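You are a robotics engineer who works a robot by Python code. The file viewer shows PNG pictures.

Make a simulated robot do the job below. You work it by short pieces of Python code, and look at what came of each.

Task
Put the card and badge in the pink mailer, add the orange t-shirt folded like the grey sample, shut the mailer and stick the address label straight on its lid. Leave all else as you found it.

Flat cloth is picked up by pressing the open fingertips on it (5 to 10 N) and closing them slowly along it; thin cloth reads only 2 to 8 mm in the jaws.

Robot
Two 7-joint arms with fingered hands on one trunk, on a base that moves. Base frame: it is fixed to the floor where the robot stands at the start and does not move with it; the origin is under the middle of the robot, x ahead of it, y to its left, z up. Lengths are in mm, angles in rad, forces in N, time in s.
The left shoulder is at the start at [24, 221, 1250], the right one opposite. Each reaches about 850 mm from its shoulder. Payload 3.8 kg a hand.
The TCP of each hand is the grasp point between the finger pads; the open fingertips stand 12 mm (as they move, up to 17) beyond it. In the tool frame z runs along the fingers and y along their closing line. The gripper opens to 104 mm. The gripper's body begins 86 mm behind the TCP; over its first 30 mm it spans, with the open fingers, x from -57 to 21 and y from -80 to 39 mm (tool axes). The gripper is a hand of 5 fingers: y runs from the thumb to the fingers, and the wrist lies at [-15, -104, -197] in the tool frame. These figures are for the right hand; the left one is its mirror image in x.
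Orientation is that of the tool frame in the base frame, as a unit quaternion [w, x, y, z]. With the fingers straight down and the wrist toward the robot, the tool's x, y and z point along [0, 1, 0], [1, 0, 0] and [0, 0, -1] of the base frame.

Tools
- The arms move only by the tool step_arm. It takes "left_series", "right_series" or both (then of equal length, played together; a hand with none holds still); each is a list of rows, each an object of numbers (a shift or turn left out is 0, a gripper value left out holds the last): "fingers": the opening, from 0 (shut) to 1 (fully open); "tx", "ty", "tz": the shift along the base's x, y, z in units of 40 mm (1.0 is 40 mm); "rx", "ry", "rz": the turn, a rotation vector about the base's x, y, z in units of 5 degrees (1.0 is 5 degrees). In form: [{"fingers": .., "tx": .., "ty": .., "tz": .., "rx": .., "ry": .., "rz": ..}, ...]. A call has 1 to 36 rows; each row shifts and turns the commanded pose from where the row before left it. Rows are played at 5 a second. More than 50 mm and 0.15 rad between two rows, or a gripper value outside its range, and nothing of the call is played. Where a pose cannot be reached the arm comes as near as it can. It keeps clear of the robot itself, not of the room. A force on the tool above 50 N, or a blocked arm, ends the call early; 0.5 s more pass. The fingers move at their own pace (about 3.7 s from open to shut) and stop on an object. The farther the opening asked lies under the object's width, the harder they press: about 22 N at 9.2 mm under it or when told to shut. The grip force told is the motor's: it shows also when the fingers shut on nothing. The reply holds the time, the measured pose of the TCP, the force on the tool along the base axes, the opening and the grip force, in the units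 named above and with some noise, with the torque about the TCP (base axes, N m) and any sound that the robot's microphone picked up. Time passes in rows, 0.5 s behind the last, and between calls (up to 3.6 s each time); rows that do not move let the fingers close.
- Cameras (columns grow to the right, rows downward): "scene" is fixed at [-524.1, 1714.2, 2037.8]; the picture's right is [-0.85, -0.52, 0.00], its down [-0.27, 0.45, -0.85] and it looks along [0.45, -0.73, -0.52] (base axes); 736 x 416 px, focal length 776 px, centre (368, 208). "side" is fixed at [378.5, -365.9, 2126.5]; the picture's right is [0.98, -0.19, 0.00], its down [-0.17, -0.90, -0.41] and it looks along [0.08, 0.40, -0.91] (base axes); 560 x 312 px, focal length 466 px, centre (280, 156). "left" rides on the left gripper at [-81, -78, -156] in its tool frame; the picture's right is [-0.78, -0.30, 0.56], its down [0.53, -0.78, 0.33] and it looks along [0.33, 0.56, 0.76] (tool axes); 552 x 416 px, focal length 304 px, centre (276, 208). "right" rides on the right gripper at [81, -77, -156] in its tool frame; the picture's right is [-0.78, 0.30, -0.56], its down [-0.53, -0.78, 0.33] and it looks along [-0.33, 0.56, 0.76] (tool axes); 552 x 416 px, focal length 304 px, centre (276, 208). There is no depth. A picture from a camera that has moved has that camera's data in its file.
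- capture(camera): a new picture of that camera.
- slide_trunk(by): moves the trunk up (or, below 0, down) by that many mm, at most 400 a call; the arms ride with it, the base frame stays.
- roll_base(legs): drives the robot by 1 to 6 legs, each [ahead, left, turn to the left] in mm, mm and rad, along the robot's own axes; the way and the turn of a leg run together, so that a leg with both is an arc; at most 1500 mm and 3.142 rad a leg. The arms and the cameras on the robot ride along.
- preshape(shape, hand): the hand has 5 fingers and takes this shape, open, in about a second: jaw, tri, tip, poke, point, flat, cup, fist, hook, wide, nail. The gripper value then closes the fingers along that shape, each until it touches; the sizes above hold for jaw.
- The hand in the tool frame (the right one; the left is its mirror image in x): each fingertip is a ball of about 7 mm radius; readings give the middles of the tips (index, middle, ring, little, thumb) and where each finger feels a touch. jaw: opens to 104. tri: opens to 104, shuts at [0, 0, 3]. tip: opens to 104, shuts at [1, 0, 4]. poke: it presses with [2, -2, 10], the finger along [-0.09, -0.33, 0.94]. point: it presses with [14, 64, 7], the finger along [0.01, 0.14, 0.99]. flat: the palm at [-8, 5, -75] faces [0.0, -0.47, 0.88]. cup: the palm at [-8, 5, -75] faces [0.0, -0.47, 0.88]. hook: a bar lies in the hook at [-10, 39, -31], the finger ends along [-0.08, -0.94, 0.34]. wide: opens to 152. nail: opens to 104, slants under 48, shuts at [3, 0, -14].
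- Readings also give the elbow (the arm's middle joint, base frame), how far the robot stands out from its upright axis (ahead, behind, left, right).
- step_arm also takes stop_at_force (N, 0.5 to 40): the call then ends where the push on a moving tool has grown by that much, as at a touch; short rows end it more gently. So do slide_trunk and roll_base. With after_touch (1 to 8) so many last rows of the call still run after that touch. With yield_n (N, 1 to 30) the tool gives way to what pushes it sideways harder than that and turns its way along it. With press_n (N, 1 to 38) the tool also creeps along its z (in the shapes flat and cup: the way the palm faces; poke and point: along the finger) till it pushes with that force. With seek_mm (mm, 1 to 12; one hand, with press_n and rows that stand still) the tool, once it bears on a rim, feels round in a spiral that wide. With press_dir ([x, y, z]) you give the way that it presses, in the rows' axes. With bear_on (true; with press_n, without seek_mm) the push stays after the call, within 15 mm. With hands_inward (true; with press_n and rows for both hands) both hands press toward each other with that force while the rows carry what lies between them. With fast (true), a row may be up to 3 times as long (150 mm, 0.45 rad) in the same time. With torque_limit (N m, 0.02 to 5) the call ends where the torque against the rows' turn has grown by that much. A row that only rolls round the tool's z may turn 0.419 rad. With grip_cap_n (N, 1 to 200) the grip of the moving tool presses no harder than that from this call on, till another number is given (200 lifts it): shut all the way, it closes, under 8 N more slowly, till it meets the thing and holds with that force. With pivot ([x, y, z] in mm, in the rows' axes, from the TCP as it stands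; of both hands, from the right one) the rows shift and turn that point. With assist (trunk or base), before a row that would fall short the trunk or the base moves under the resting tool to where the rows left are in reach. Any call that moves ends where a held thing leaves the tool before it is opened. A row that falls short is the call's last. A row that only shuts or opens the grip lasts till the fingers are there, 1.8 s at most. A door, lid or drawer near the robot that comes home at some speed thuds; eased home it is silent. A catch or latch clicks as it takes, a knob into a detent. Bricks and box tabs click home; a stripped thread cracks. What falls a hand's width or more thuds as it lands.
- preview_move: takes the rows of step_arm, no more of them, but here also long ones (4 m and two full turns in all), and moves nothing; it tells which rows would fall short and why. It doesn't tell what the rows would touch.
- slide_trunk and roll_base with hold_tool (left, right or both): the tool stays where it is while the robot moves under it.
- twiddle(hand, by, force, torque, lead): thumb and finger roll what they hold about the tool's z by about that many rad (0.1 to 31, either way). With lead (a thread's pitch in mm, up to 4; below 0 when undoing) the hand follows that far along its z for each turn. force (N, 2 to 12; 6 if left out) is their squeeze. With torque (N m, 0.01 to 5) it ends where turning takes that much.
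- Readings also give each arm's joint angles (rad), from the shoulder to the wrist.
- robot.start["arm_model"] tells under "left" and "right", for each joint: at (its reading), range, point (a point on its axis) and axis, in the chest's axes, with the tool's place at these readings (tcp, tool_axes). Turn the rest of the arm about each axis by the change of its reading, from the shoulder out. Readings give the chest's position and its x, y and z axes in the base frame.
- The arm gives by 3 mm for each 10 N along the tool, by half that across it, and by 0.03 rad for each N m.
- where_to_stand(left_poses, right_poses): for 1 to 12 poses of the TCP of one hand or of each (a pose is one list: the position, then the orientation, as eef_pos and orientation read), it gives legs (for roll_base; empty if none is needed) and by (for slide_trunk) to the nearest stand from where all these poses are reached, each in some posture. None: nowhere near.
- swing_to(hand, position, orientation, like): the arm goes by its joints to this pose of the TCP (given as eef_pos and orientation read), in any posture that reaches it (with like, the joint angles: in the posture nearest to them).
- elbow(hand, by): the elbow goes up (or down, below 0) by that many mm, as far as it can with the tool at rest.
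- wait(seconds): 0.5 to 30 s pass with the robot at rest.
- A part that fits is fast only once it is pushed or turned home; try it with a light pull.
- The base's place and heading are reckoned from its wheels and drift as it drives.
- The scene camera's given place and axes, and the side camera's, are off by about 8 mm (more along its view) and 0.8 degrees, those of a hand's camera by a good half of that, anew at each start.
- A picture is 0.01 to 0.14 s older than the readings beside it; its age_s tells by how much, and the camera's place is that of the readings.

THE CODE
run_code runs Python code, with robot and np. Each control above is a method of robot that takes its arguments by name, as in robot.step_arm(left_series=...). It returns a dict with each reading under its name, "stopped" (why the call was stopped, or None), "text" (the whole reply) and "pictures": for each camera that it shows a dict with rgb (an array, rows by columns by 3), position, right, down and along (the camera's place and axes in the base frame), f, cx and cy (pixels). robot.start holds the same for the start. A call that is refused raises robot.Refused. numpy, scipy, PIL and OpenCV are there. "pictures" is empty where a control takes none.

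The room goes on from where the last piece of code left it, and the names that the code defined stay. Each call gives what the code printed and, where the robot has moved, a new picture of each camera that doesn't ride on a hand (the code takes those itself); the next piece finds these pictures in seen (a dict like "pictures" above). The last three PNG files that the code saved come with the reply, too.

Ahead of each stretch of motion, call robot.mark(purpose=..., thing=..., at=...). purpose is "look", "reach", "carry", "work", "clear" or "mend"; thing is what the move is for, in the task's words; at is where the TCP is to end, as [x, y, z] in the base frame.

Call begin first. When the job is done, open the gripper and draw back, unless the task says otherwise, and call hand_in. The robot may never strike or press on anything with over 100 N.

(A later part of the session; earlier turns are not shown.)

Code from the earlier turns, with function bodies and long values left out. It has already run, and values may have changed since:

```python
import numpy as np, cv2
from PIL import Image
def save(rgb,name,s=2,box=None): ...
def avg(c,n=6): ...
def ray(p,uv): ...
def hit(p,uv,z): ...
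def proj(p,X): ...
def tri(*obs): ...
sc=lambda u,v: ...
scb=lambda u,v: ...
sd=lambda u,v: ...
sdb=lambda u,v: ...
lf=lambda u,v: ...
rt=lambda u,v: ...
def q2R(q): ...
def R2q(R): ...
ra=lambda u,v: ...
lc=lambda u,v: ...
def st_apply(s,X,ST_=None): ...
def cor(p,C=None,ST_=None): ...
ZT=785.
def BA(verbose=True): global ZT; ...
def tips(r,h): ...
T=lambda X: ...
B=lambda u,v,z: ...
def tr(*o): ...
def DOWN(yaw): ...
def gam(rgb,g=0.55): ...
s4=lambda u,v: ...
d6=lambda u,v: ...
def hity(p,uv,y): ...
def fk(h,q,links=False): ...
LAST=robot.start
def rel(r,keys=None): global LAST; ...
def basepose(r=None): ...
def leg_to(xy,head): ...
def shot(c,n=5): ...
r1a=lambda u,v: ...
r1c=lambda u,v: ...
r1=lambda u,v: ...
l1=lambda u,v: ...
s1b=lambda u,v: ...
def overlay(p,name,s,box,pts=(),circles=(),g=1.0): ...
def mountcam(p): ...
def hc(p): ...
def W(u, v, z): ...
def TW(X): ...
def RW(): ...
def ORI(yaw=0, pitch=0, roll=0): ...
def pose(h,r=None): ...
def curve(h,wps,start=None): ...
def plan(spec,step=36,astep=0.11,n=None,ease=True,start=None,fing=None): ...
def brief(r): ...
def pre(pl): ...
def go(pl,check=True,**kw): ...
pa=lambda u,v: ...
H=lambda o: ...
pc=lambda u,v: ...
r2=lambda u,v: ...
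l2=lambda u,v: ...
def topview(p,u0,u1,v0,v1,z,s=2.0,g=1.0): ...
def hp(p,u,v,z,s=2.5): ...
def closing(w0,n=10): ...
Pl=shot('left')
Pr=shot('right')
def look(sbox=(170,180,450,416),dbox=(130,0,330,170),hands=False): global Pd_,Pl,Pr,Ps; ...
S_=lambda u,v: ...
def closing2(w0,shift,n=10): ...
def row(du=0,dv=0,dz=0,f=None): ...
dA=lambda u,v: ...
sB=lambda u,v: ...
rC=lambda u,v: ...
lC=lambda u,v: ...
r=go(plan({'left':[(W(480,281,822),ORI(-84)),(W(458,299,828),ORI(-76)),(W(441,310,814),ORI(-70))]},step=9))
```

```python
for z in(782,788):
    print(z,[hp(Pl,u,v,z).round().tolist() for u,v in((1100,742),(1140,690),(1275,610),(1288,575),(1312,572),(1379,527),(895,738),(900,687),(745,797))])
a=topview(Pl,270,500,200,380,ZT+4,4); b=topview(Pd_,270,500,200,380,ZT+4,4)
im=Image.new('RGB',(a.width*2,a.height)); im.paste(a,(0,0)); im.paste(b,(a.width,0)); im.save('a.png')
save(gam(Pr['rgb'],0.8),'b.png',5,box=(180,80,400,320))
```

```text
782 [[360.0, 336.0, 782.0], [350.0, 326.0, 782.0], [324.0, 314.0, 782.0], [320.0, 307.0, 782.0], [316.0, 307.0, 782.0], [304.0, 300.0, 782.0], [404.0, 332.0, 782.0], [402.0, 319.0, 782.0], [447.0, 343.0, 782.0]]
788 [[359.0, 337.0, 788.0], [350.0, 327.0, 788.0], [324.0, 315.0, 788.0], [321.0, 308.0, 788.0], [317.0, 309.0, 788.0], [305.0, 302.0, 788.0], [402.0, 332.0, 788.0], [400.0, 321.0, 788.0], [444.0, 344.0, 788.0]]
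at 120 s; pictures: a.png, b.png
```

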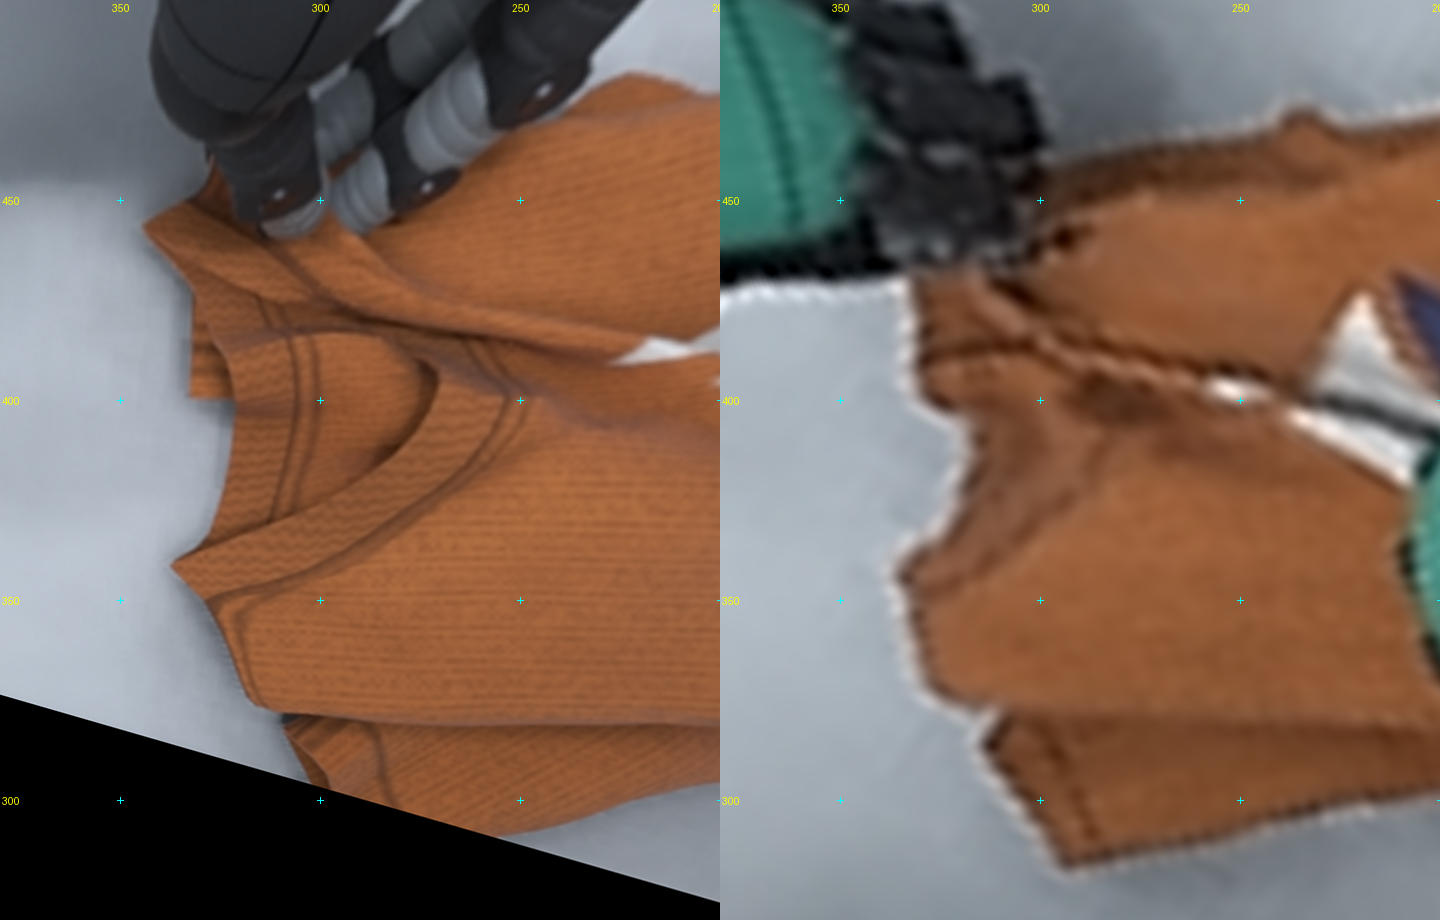

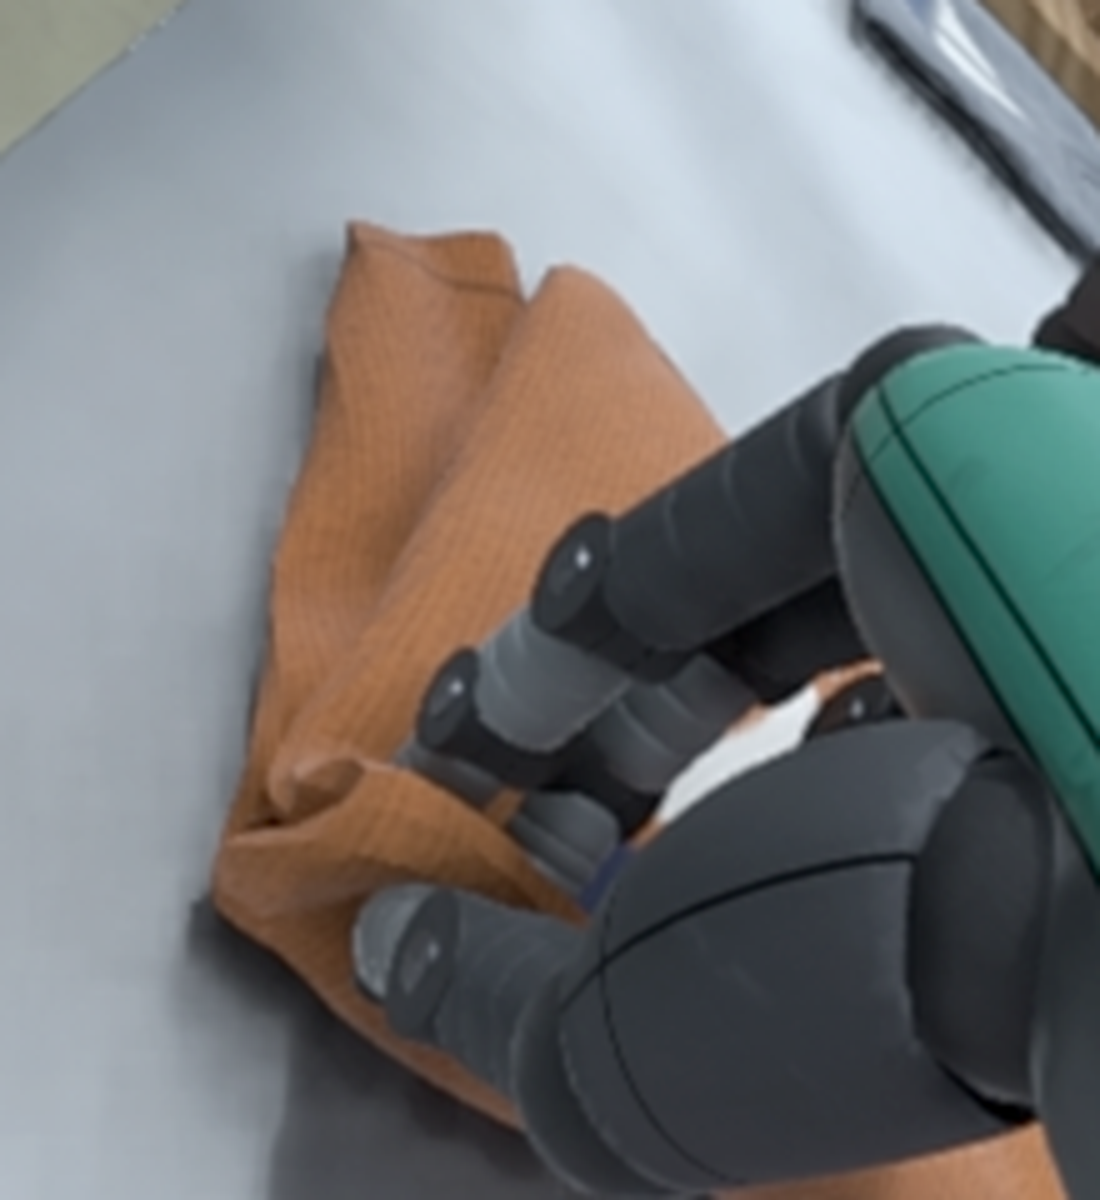

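```python
robot.mark(purpose='mend',thing='orange t-shirt',at=W(357,325,793).tolist())
op=[row(0,0,1,36),row(0,1,1),row(0,1,1),row(0,1,2)]
pl=plan({'left':[(W(438,318,845),ORI(-70)),(W(400,325,860),ORI(-70))]},step=24,start={'left':(pose('left')[0]+RW()@np.array([0,3,5]),pose('left')[1])})
pl['left_series']=op+pl['left_series']
go(pl)
r=rel(robot.preshape(shape='poke',hand='left')); print(r['left_fingertips'],r['left_grip_width'])
look(sbox=(290,220,470,370),dbox=(140,70,280,190),hands=True)
a=topview(Pl,270,500,100,380,ZT+4,3.2); b=topview(Pd_,270,500,100,380,ZT+8,3.2)
im=Image.new('RGB',(a.width*2,a.height)); im.paste(a,(0,0)); im.paste(b,(a.width,0)); im.save('c.png')
```

```text
PREVIEW every row is in reach
t 121.8 stopped=None
 left tcp(table) [399.1 325.1 859.6] F [-0.5 -0.1 -0.2] grip 36.4/0.1N elbow [ 172.  684. 1031.] q [0.43, 0.67, -0.86, 2.03, 0.91, -1.1, -0.29]
 right tcp(table) [337.  130.1 813.1] F [0.3 0.1 0.2] grip 3.5/21.8N elbow [  76. -151. 1066.] q [-0.06, 0.94, -0.39, 1.88, 1.74, -1.12, -1.5]
  | left joints allow a turn about the tool's z of: [3.142, -2.269]
[[-2.0, 7.2, 5.6], [9.7, -2.7, -45.0], [25.7, -7.0, -49.8], [38.9, -8.5, -56.4], [-9.2, 0.9, -39.0]] 0.0
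at 123 s; pictures: scene, side, a.png, b.png, c.png
```

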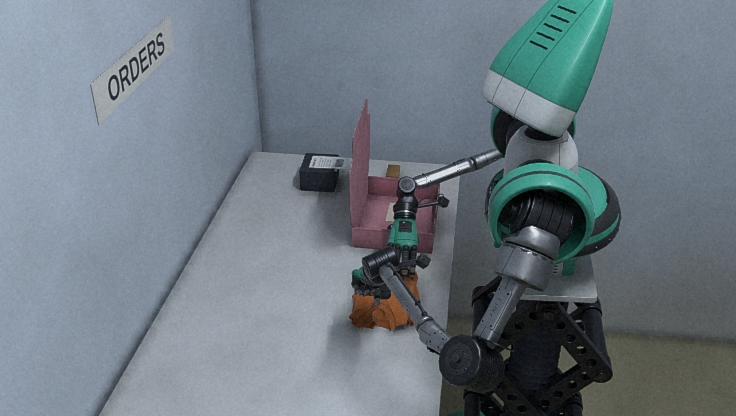

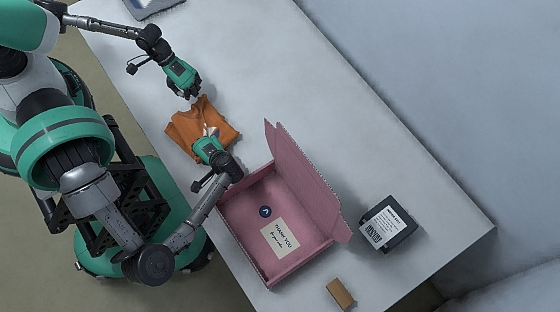

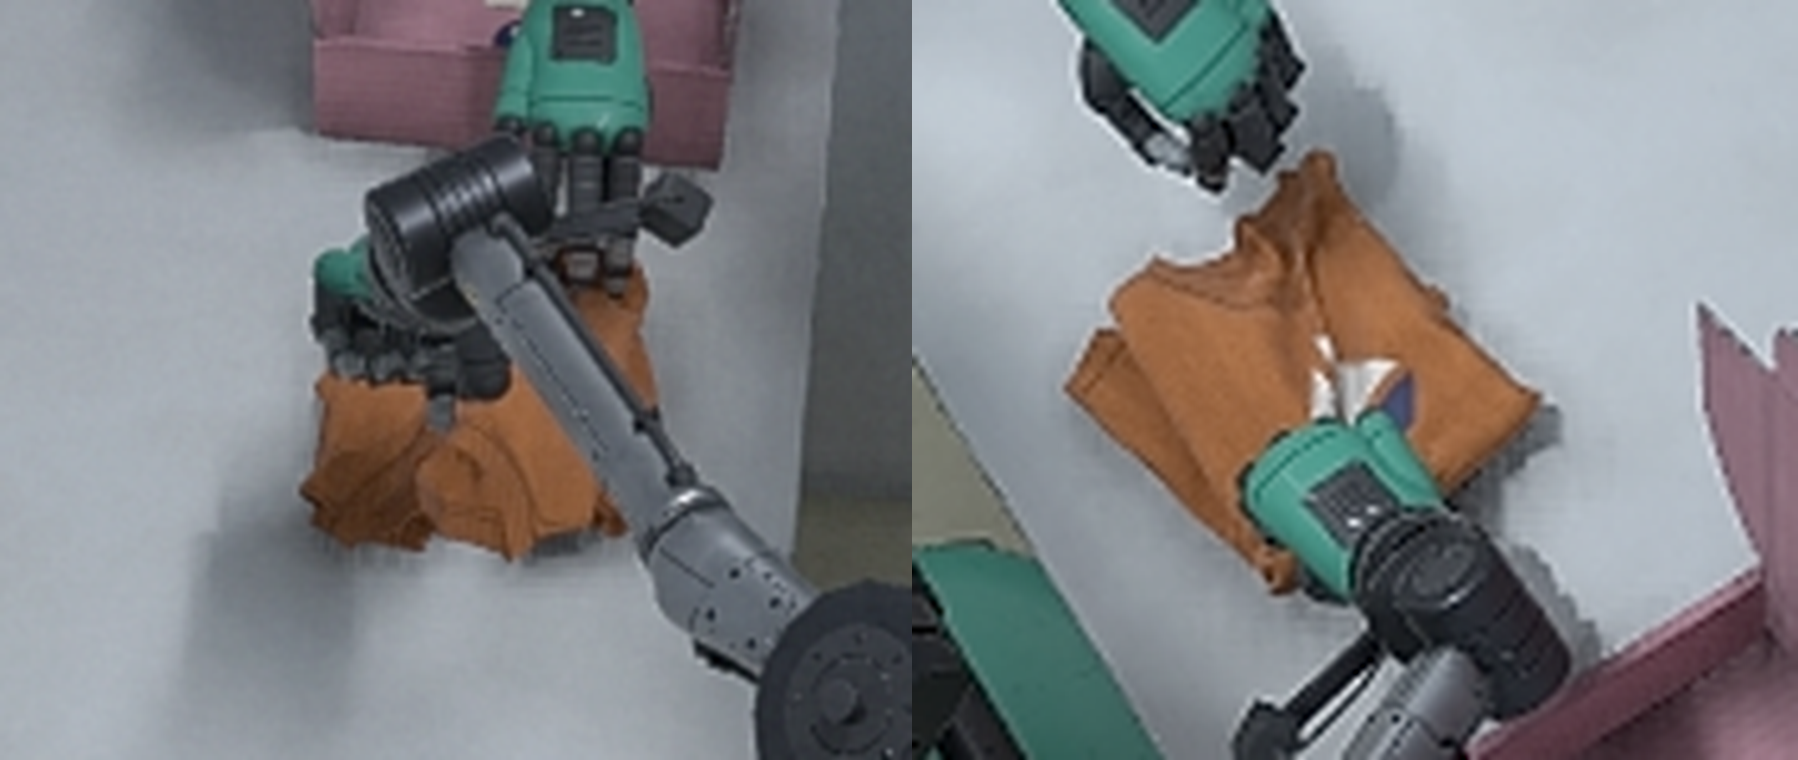

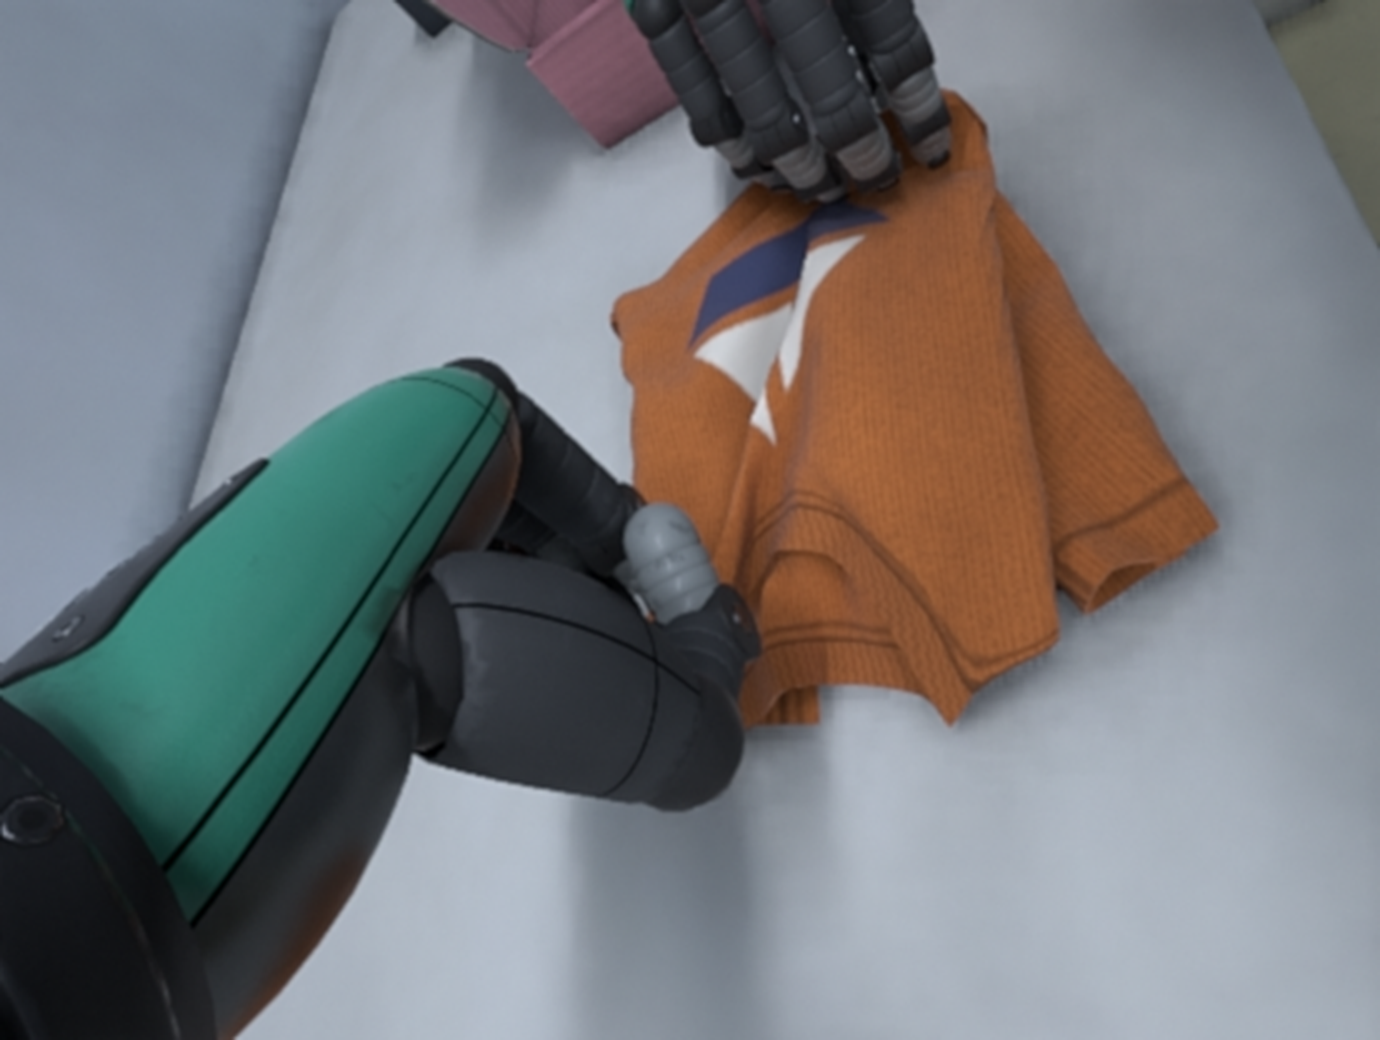

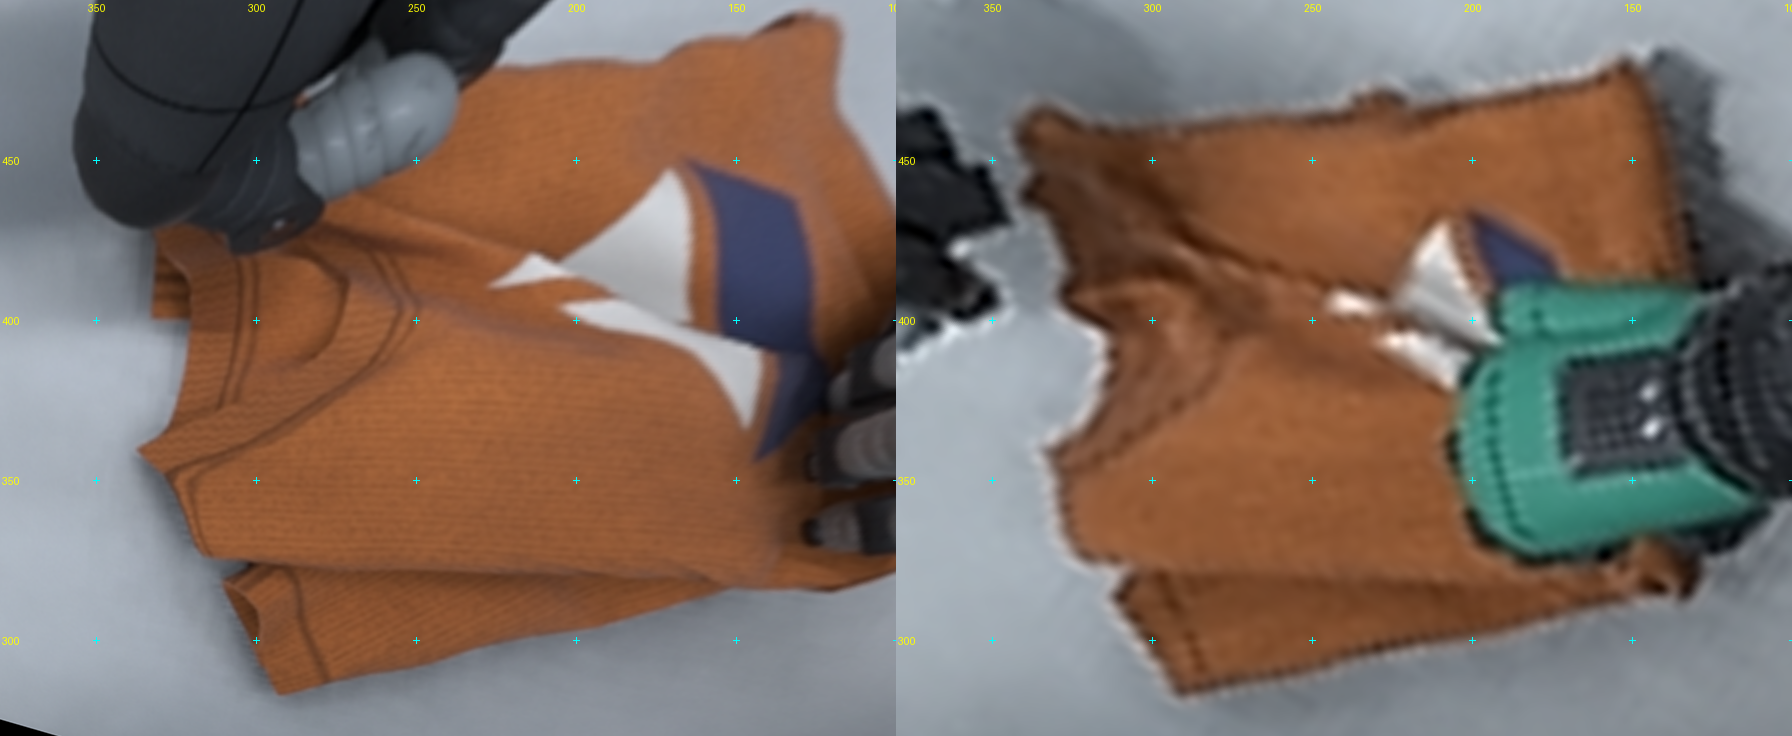

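```python
tipc=hp(Pl,953,725,784); print(tipc)
def tcp_for(h,P,R,off): return P-R@np.array(off,float)
off=LAST['left_fingertips'][0]; Rl=ORI(-70)
ball=W(tipc[0]-2,tipc[1]-11,784.5+7+4)
go(plan({'left':[(tcp_for('left',ball+[0,0,22],Rl,off),Rl),(tcp_for('left',ball,Rl,off),Rl)]},step=20))
r=go({'left_series':[{}]*6},check=False,press_n=3,press_dir=[0,0,-1]); print(TW(tips(r,'left')[0]))
look(sbox=(290,220,470,370),dbox=(140,70,280,190),hands=True)
```

```text
[360.7 335.6 784. ]
PREVIEW every row is in reach
t 125.1 stopped=None
 left tcp(table) [358.4 332.5 800.3] F [ 0.3 -0.1 -0.6] grip 0.0/0.1N elbow [ 137.  696. 1026.] q [0.28, 0.72, -0.92, 2.03, 0.8, -0.94, -0.32]
 right tcp(table) [336.8 130.1 813.2] F [-0.  -0.1  0.3] grip 3.5/22.2N elbow [  76. -151. 1066.] q [-0.06, 0.94, -0.39, 1.88, 1.74, -1.12, -1.5]
  | left joints allow a turn about the tool's z of: [3.316, -1.745]
t 126.7 stopped=None
 left tcp(table) [358.6 332.3 792.5] F [ 0.1 -0.5  0.2] grip 0.0/0.0N elbow [ 136.  695. 1024.] q [0.28, 0.72, -0.92, 2.0, 0.8, -0.92, -0.33]
 right tcp(table) [336.8 130.1 813.1] F [-0.  -0.1  0.4] grip 3.5/21.8N elbow [  76. -151. 1066.] q [-0.06, 0.94, -0.39, 1.88, 1.74, -1.12, -1.5]
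  | left_mean force: [0.34, -0.43, -0.22]
  | right_mean force: [0.03, -0.04, 0.13]
  | left joints allow a turn about the tool's z of: [3.316, -1.571]
[356.2 330.6 789.7]
at 127 s; pictures: scene, side, a.png, b.png, c.png
```

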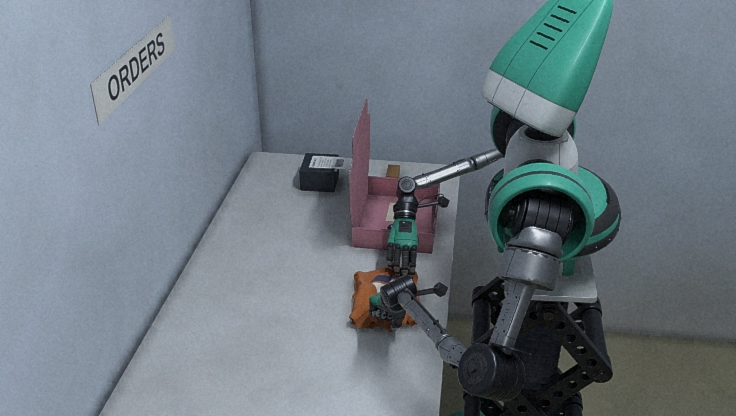

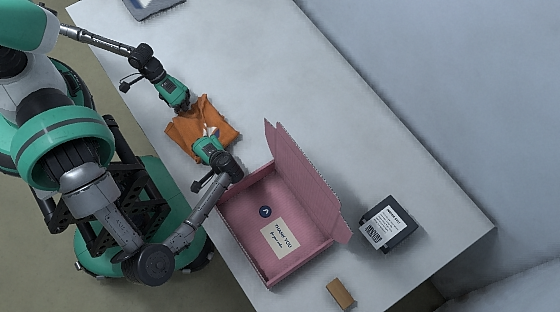

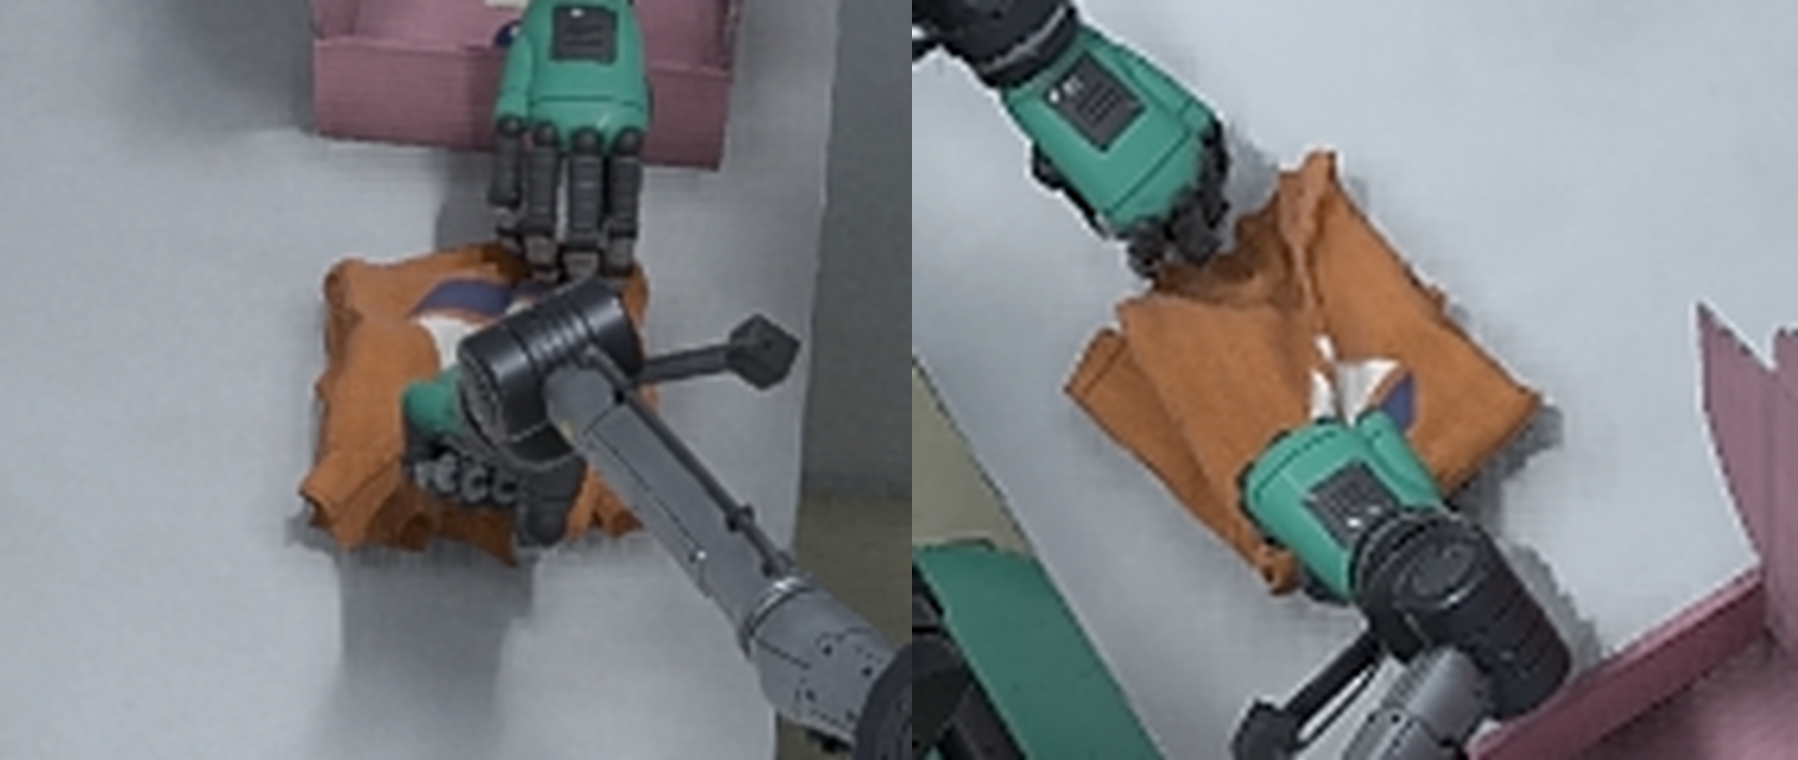

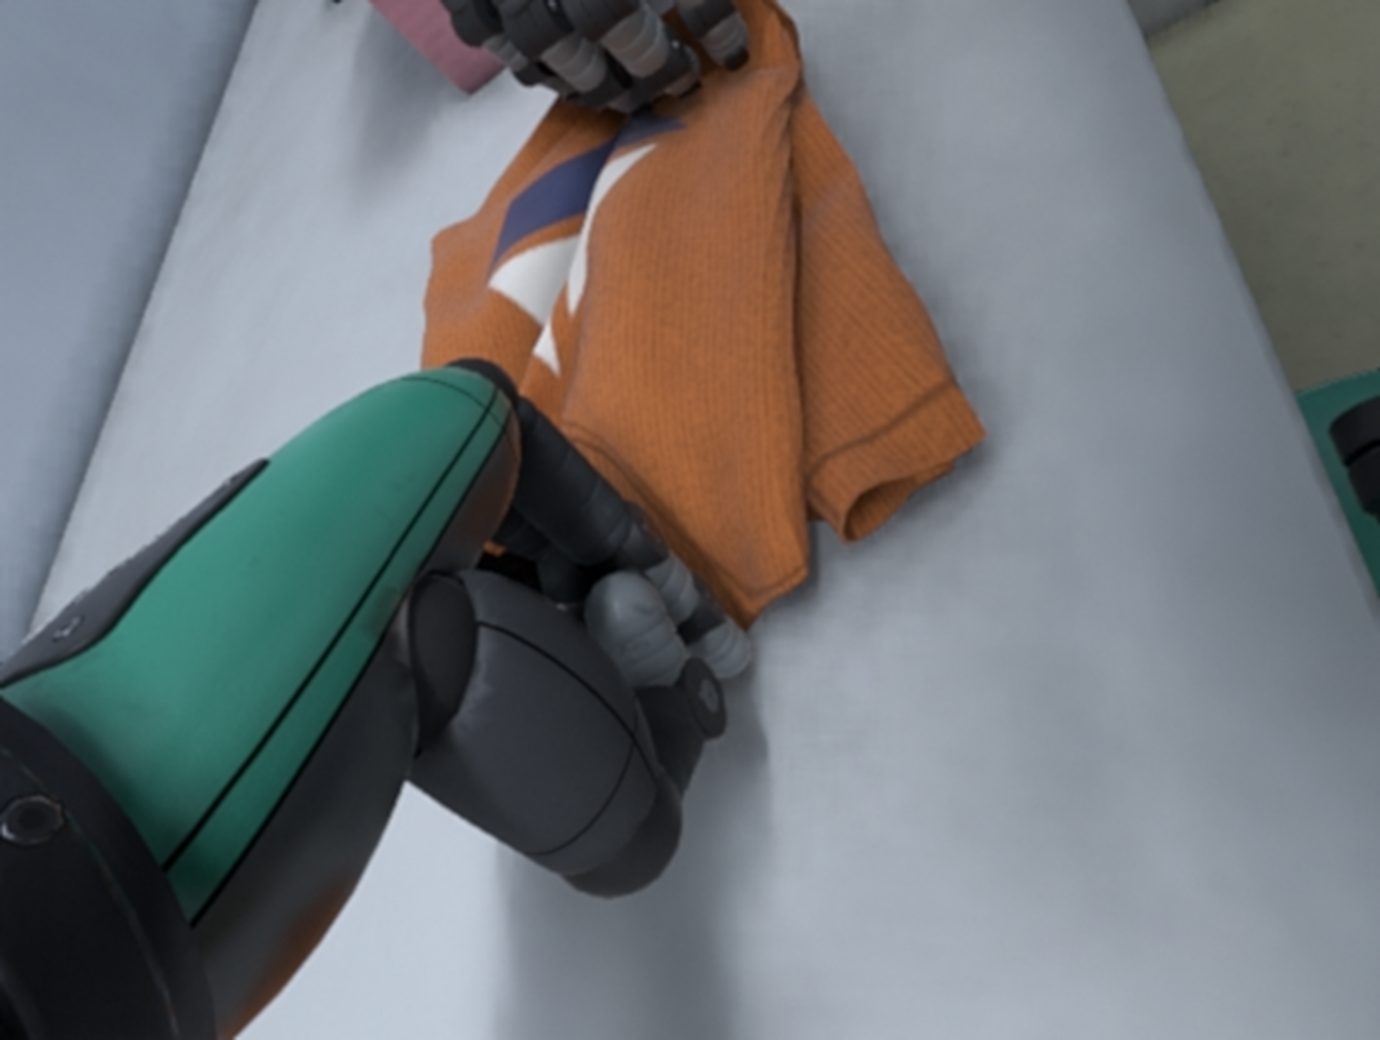

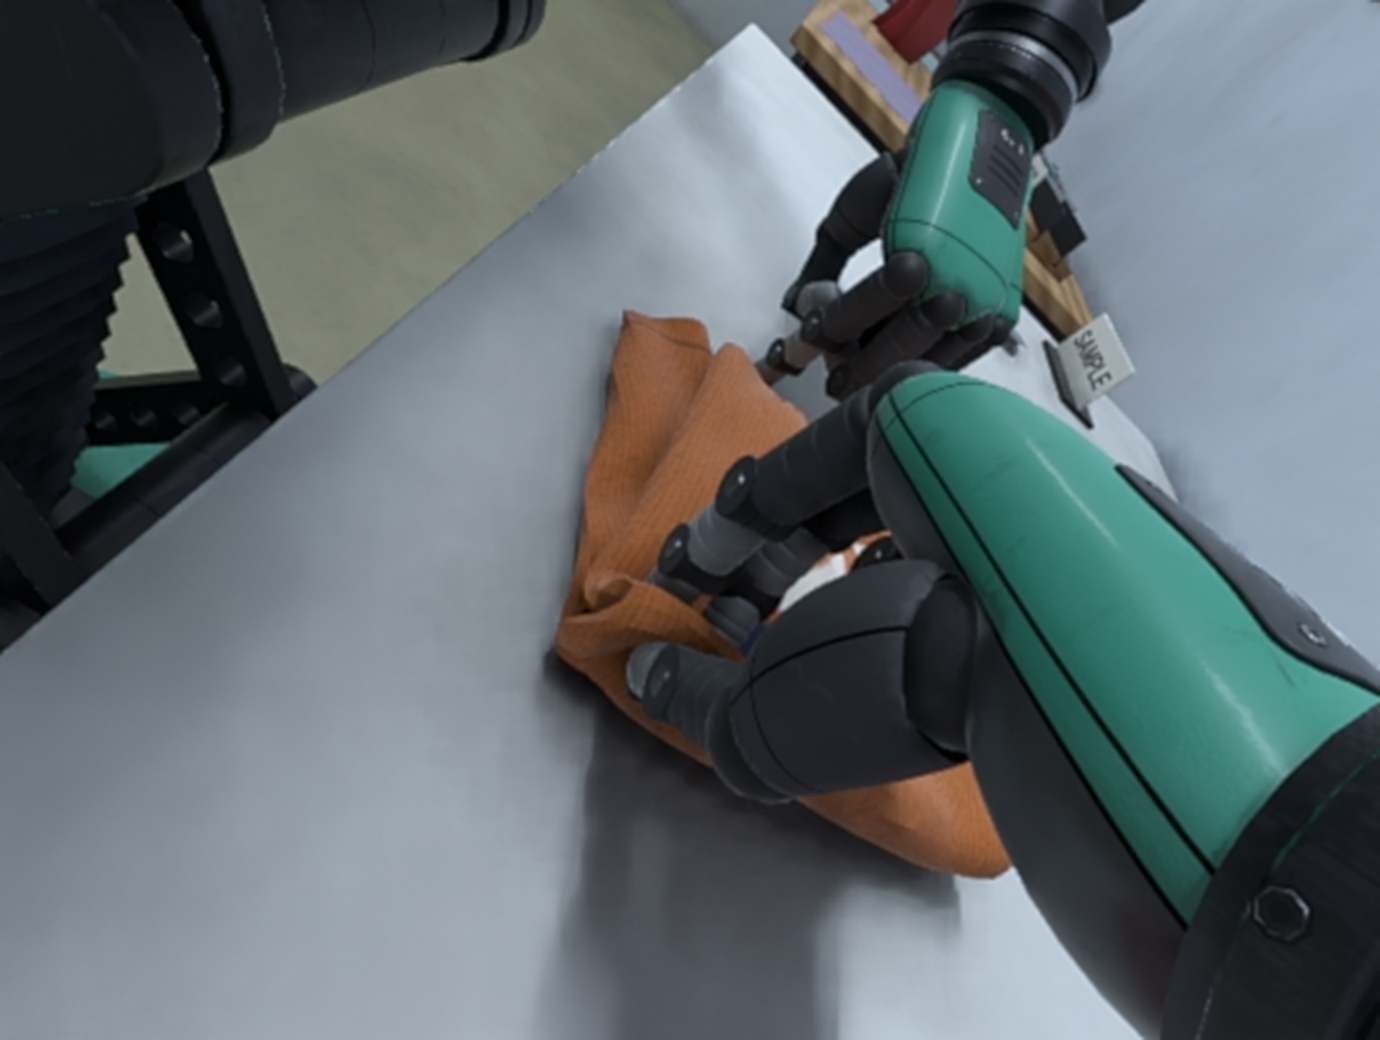

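```python
go({'left_series':[row(1,-2,6),row(1,-5,0),row(0,0,-6)]},check=False)
r=go({'left_series':[{}]*6},check=False,press_n=3,press_dir=[0,0,-1]); print(TW(tips(r,'left')[0]))
if r['left_wrist_force'][2]>1.8:
    r=go({'left_series':[row(-2,0.3,0)]+[row(-4.3,0.6,0)]*7+[row(-2,0.3,0)]},check=False,press_n=3,press_dir=[0,0,-1]); print(TW(tips(r,'left')[0]))
look(sbox=(290,220,470,370),dbox=(140,70,280,190),hands=True)
topview(Pd_,250,500,90,380,ZT+8,3.6).save('c.png')
```

```text
t 127.8 stopped=None
 left tcp(table) [360.5 325.3 792.8] F [-0.2 -0.5  0.5] grip 0.0/0.0N elbow [ 139.  689. 1021.] q [0.29, 0.69, -0.93, 2.0, 0.78, -0.93, -0.32]
 right tcp(table) [336.8 130.1 813.2] F [ 0.  -0.2  0.1] grip 3.5/21.9N elbow [  76. -151. 1066.] q [-0.06, 0.94, -0.39, 1.88, 1.74, -1.12, -1.5]
  | left joints allow a turn about the tool's z of: [3.316, -1.571]
t 129.5 stopped=None
 left tcp(table) [360.3 325.3 791.7] F [0.1 0.3 5.5] grip 0.0/0.1N elbow [ 138.  689. 1021.] q [0.29, 0.7, -0.93, 1.99, 0.78, -0.92, -0.32]
 right tcp(table) [336.7 130.1 813.2] F [-0.1  0.   0.1] grip 3.5/21.9N elbow [  76. -151. 1066.] q [-0.06, 0.94, -0.39, 1.88, 1.74, -1.12, -1.5]
  | left_mean force: [0.06, -0.64, 2.58]
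  | right_mean force: [0.01, 0.0, 0.15]
  | left joints allow a turn about the tool's z of: [3.316, -1.571]
[358.1 324.7 788.8]
t 131.7 stopped=None
 left tcp(table) [326.3 329.3 791.8] F [ 0.5 -0.9  3. ] grip 0.0/0.1N elbow [ 118.  702. 1025.] q [0.21, 0.75, -0.94, 2.09, 0.71, -0.91, -0.27]
 right tcp(table) [336.8 130.1 813.1] F [-0.1  0.3  0.1] grip 3.5/22.4N elbow [  76. -151. 1066.] q [-0.06, 0.94, -0.39, 1.88, 1.74, -1.12, -1.5]
  | left joints allow a turn about the tool's z of: [3.665, -1.396]
[325.4 328.1 788.7]
at 132 s; pictures: scene, side, a.png, b.png, c.png
```

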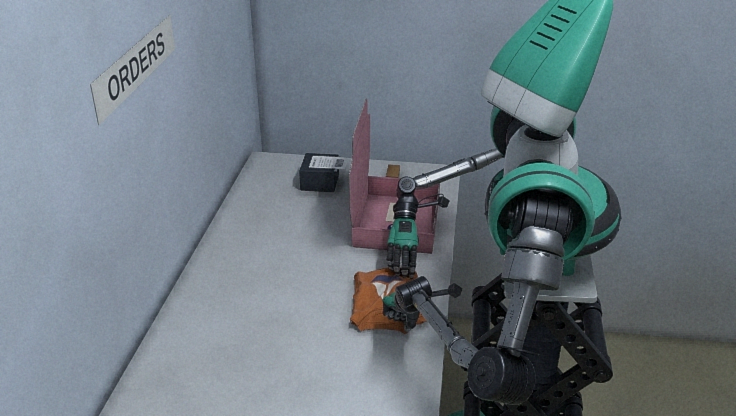

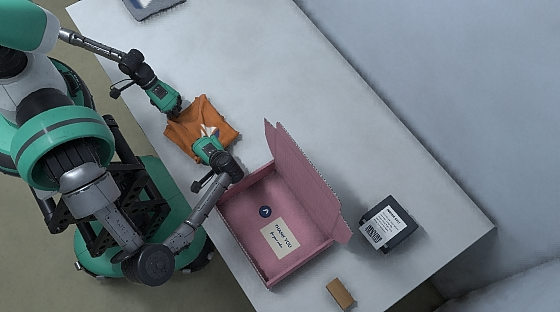

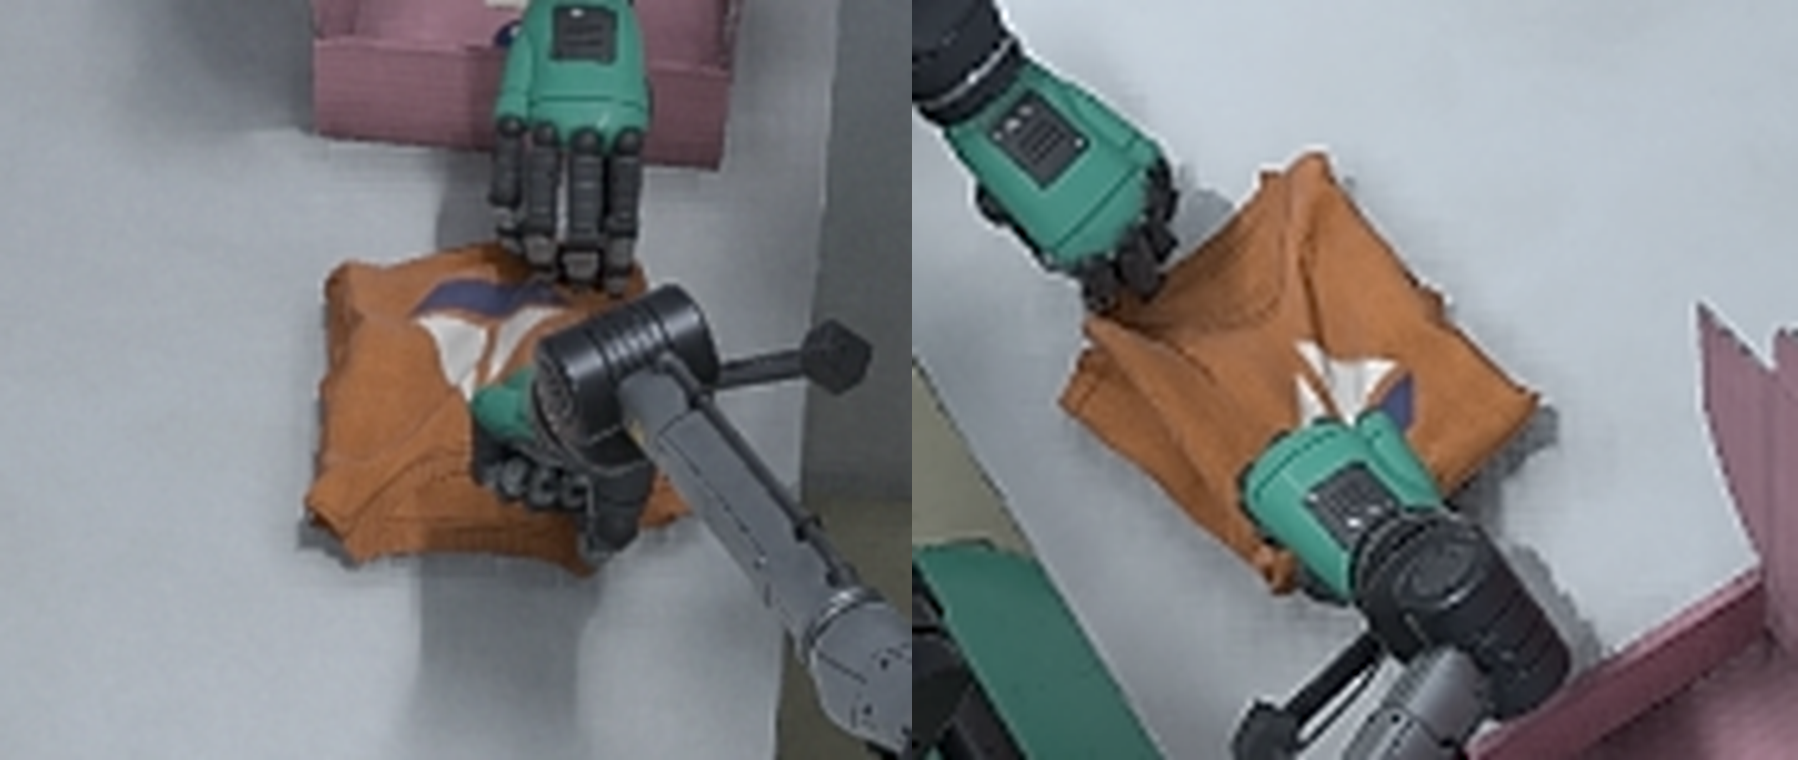

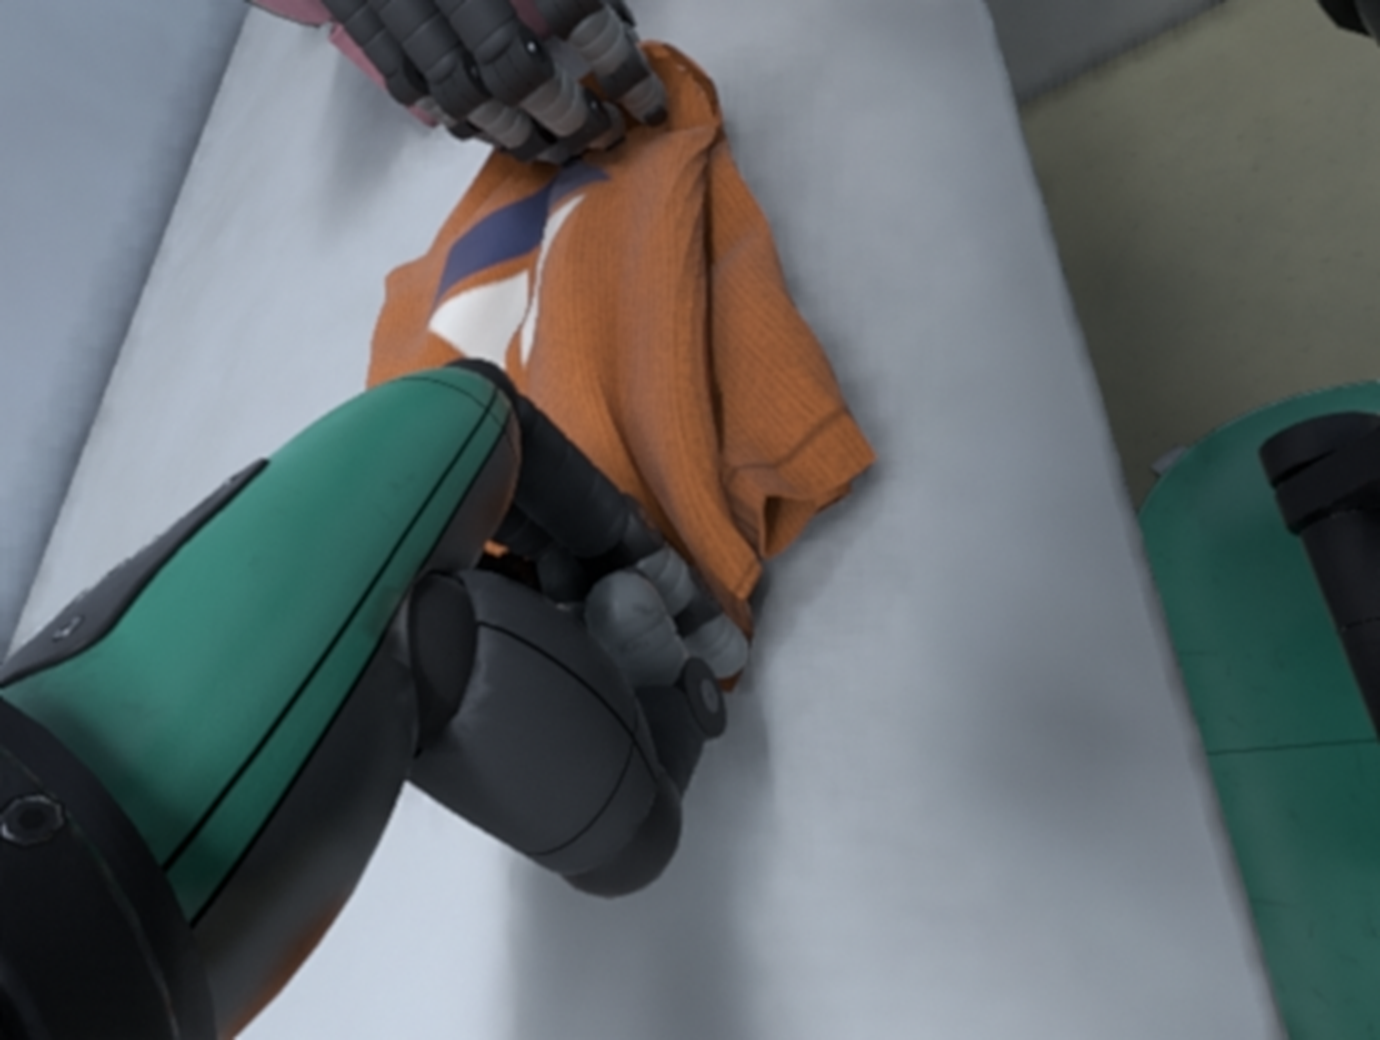

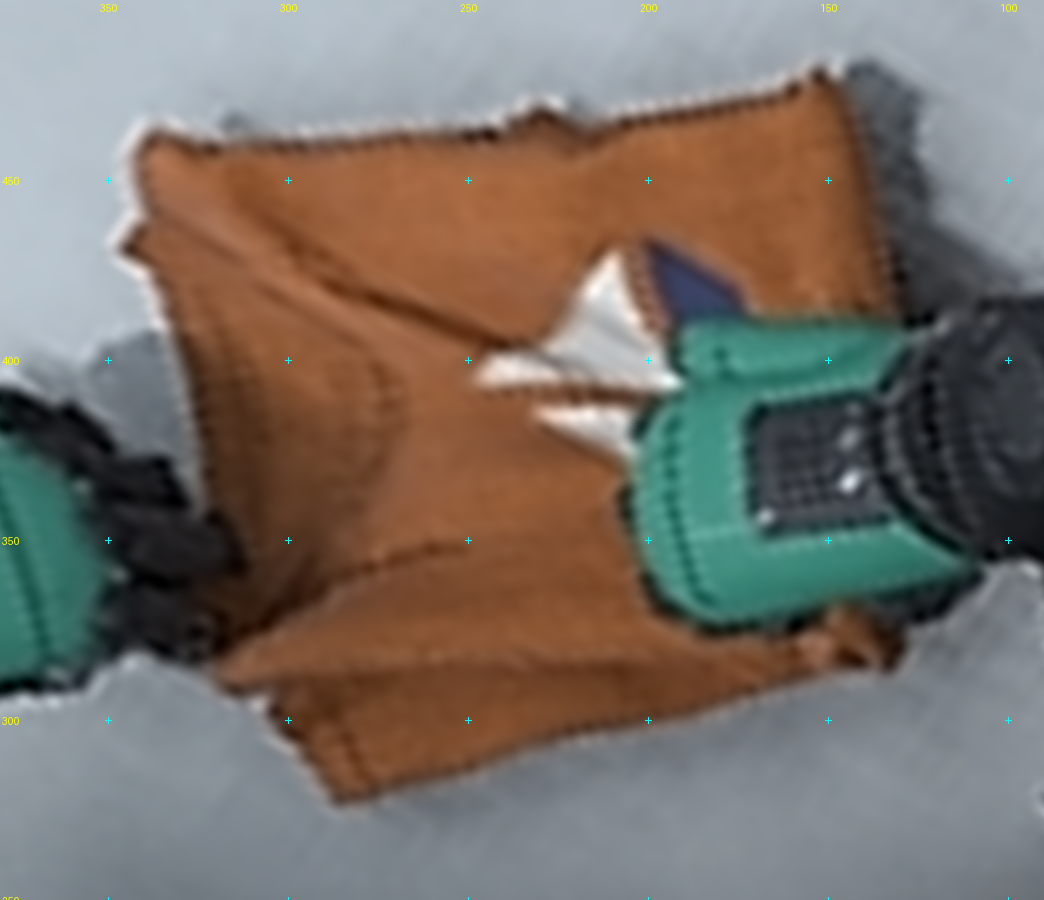

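```python
robot.mark(purpose='reach',thing='orange t-shirt',at=W(448,153,800).tolist())
go(plan({'left':[(W(330,330,835),ORI(-70)),(W(385,300,875),ORI(-74))]},step=28))
rel(robot.preshape(shape='jaw',hand='left'))
r=go(plan({'left':[(W(440,200,875),ORI(-80,-4)),(W(449,155,845),ORI(-82,-7))]},step=22,fing={'left':[(0,44/104)]}))
look(sbox=(290,220,470,370),dbox=(140,70,280,190),hands=True)
topview(Pd_,250,500,90,380,ZT+8,3.6).save('c.png')
```

```text
PREVIEW every row is in reach
t 133.2 stopped=None
 left tcp(table) [384.2 300.6 873.8] F [-0.4 -0.6 -0.4] grip 0.0/0.1N elbow [ 183.  670. 1026.] q [0.46, 0.61, -0.9, 2.06, 0.89, -1.17, -0.29]
 right tcp(table) [337.  130.  813.1] F [-0.  -0.1  0.2] grip 3.5/22.3N elbow [  76. -151. 1066.] q [-0.06, 0.94, -0.39, 1.88, 1.73, -1.12, -1.5]
  | left joints allow a turn about the tool's z of: [3.142, -2.094]
PREVIEW every row is in reach
t 137.5 stopped=None
 left tcp(table) [449.7 155.2 845.1] F [-0.4 -0.2 -0.2] grip 43.4/0.1N elbow [ 268.  508. 1038.] q [0.77, 0.05, -1.08, 1.36, 0.86, -1.21, -0.44]
 right tcp(table) [336.9 129.9 813.1] F [-0.  -0.1  0.2] grip 3.5/21.8N elbow [  76. -151. 1066.] q [-0.06, 0.94, -0.39, 1.88, 1.74, -1.12, -1.5]
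  | left joints allow a turn about the tool's z of: [0.873, -1.396]
at 137 s; pictures: scene, side, a.png, b.png, c.png
```

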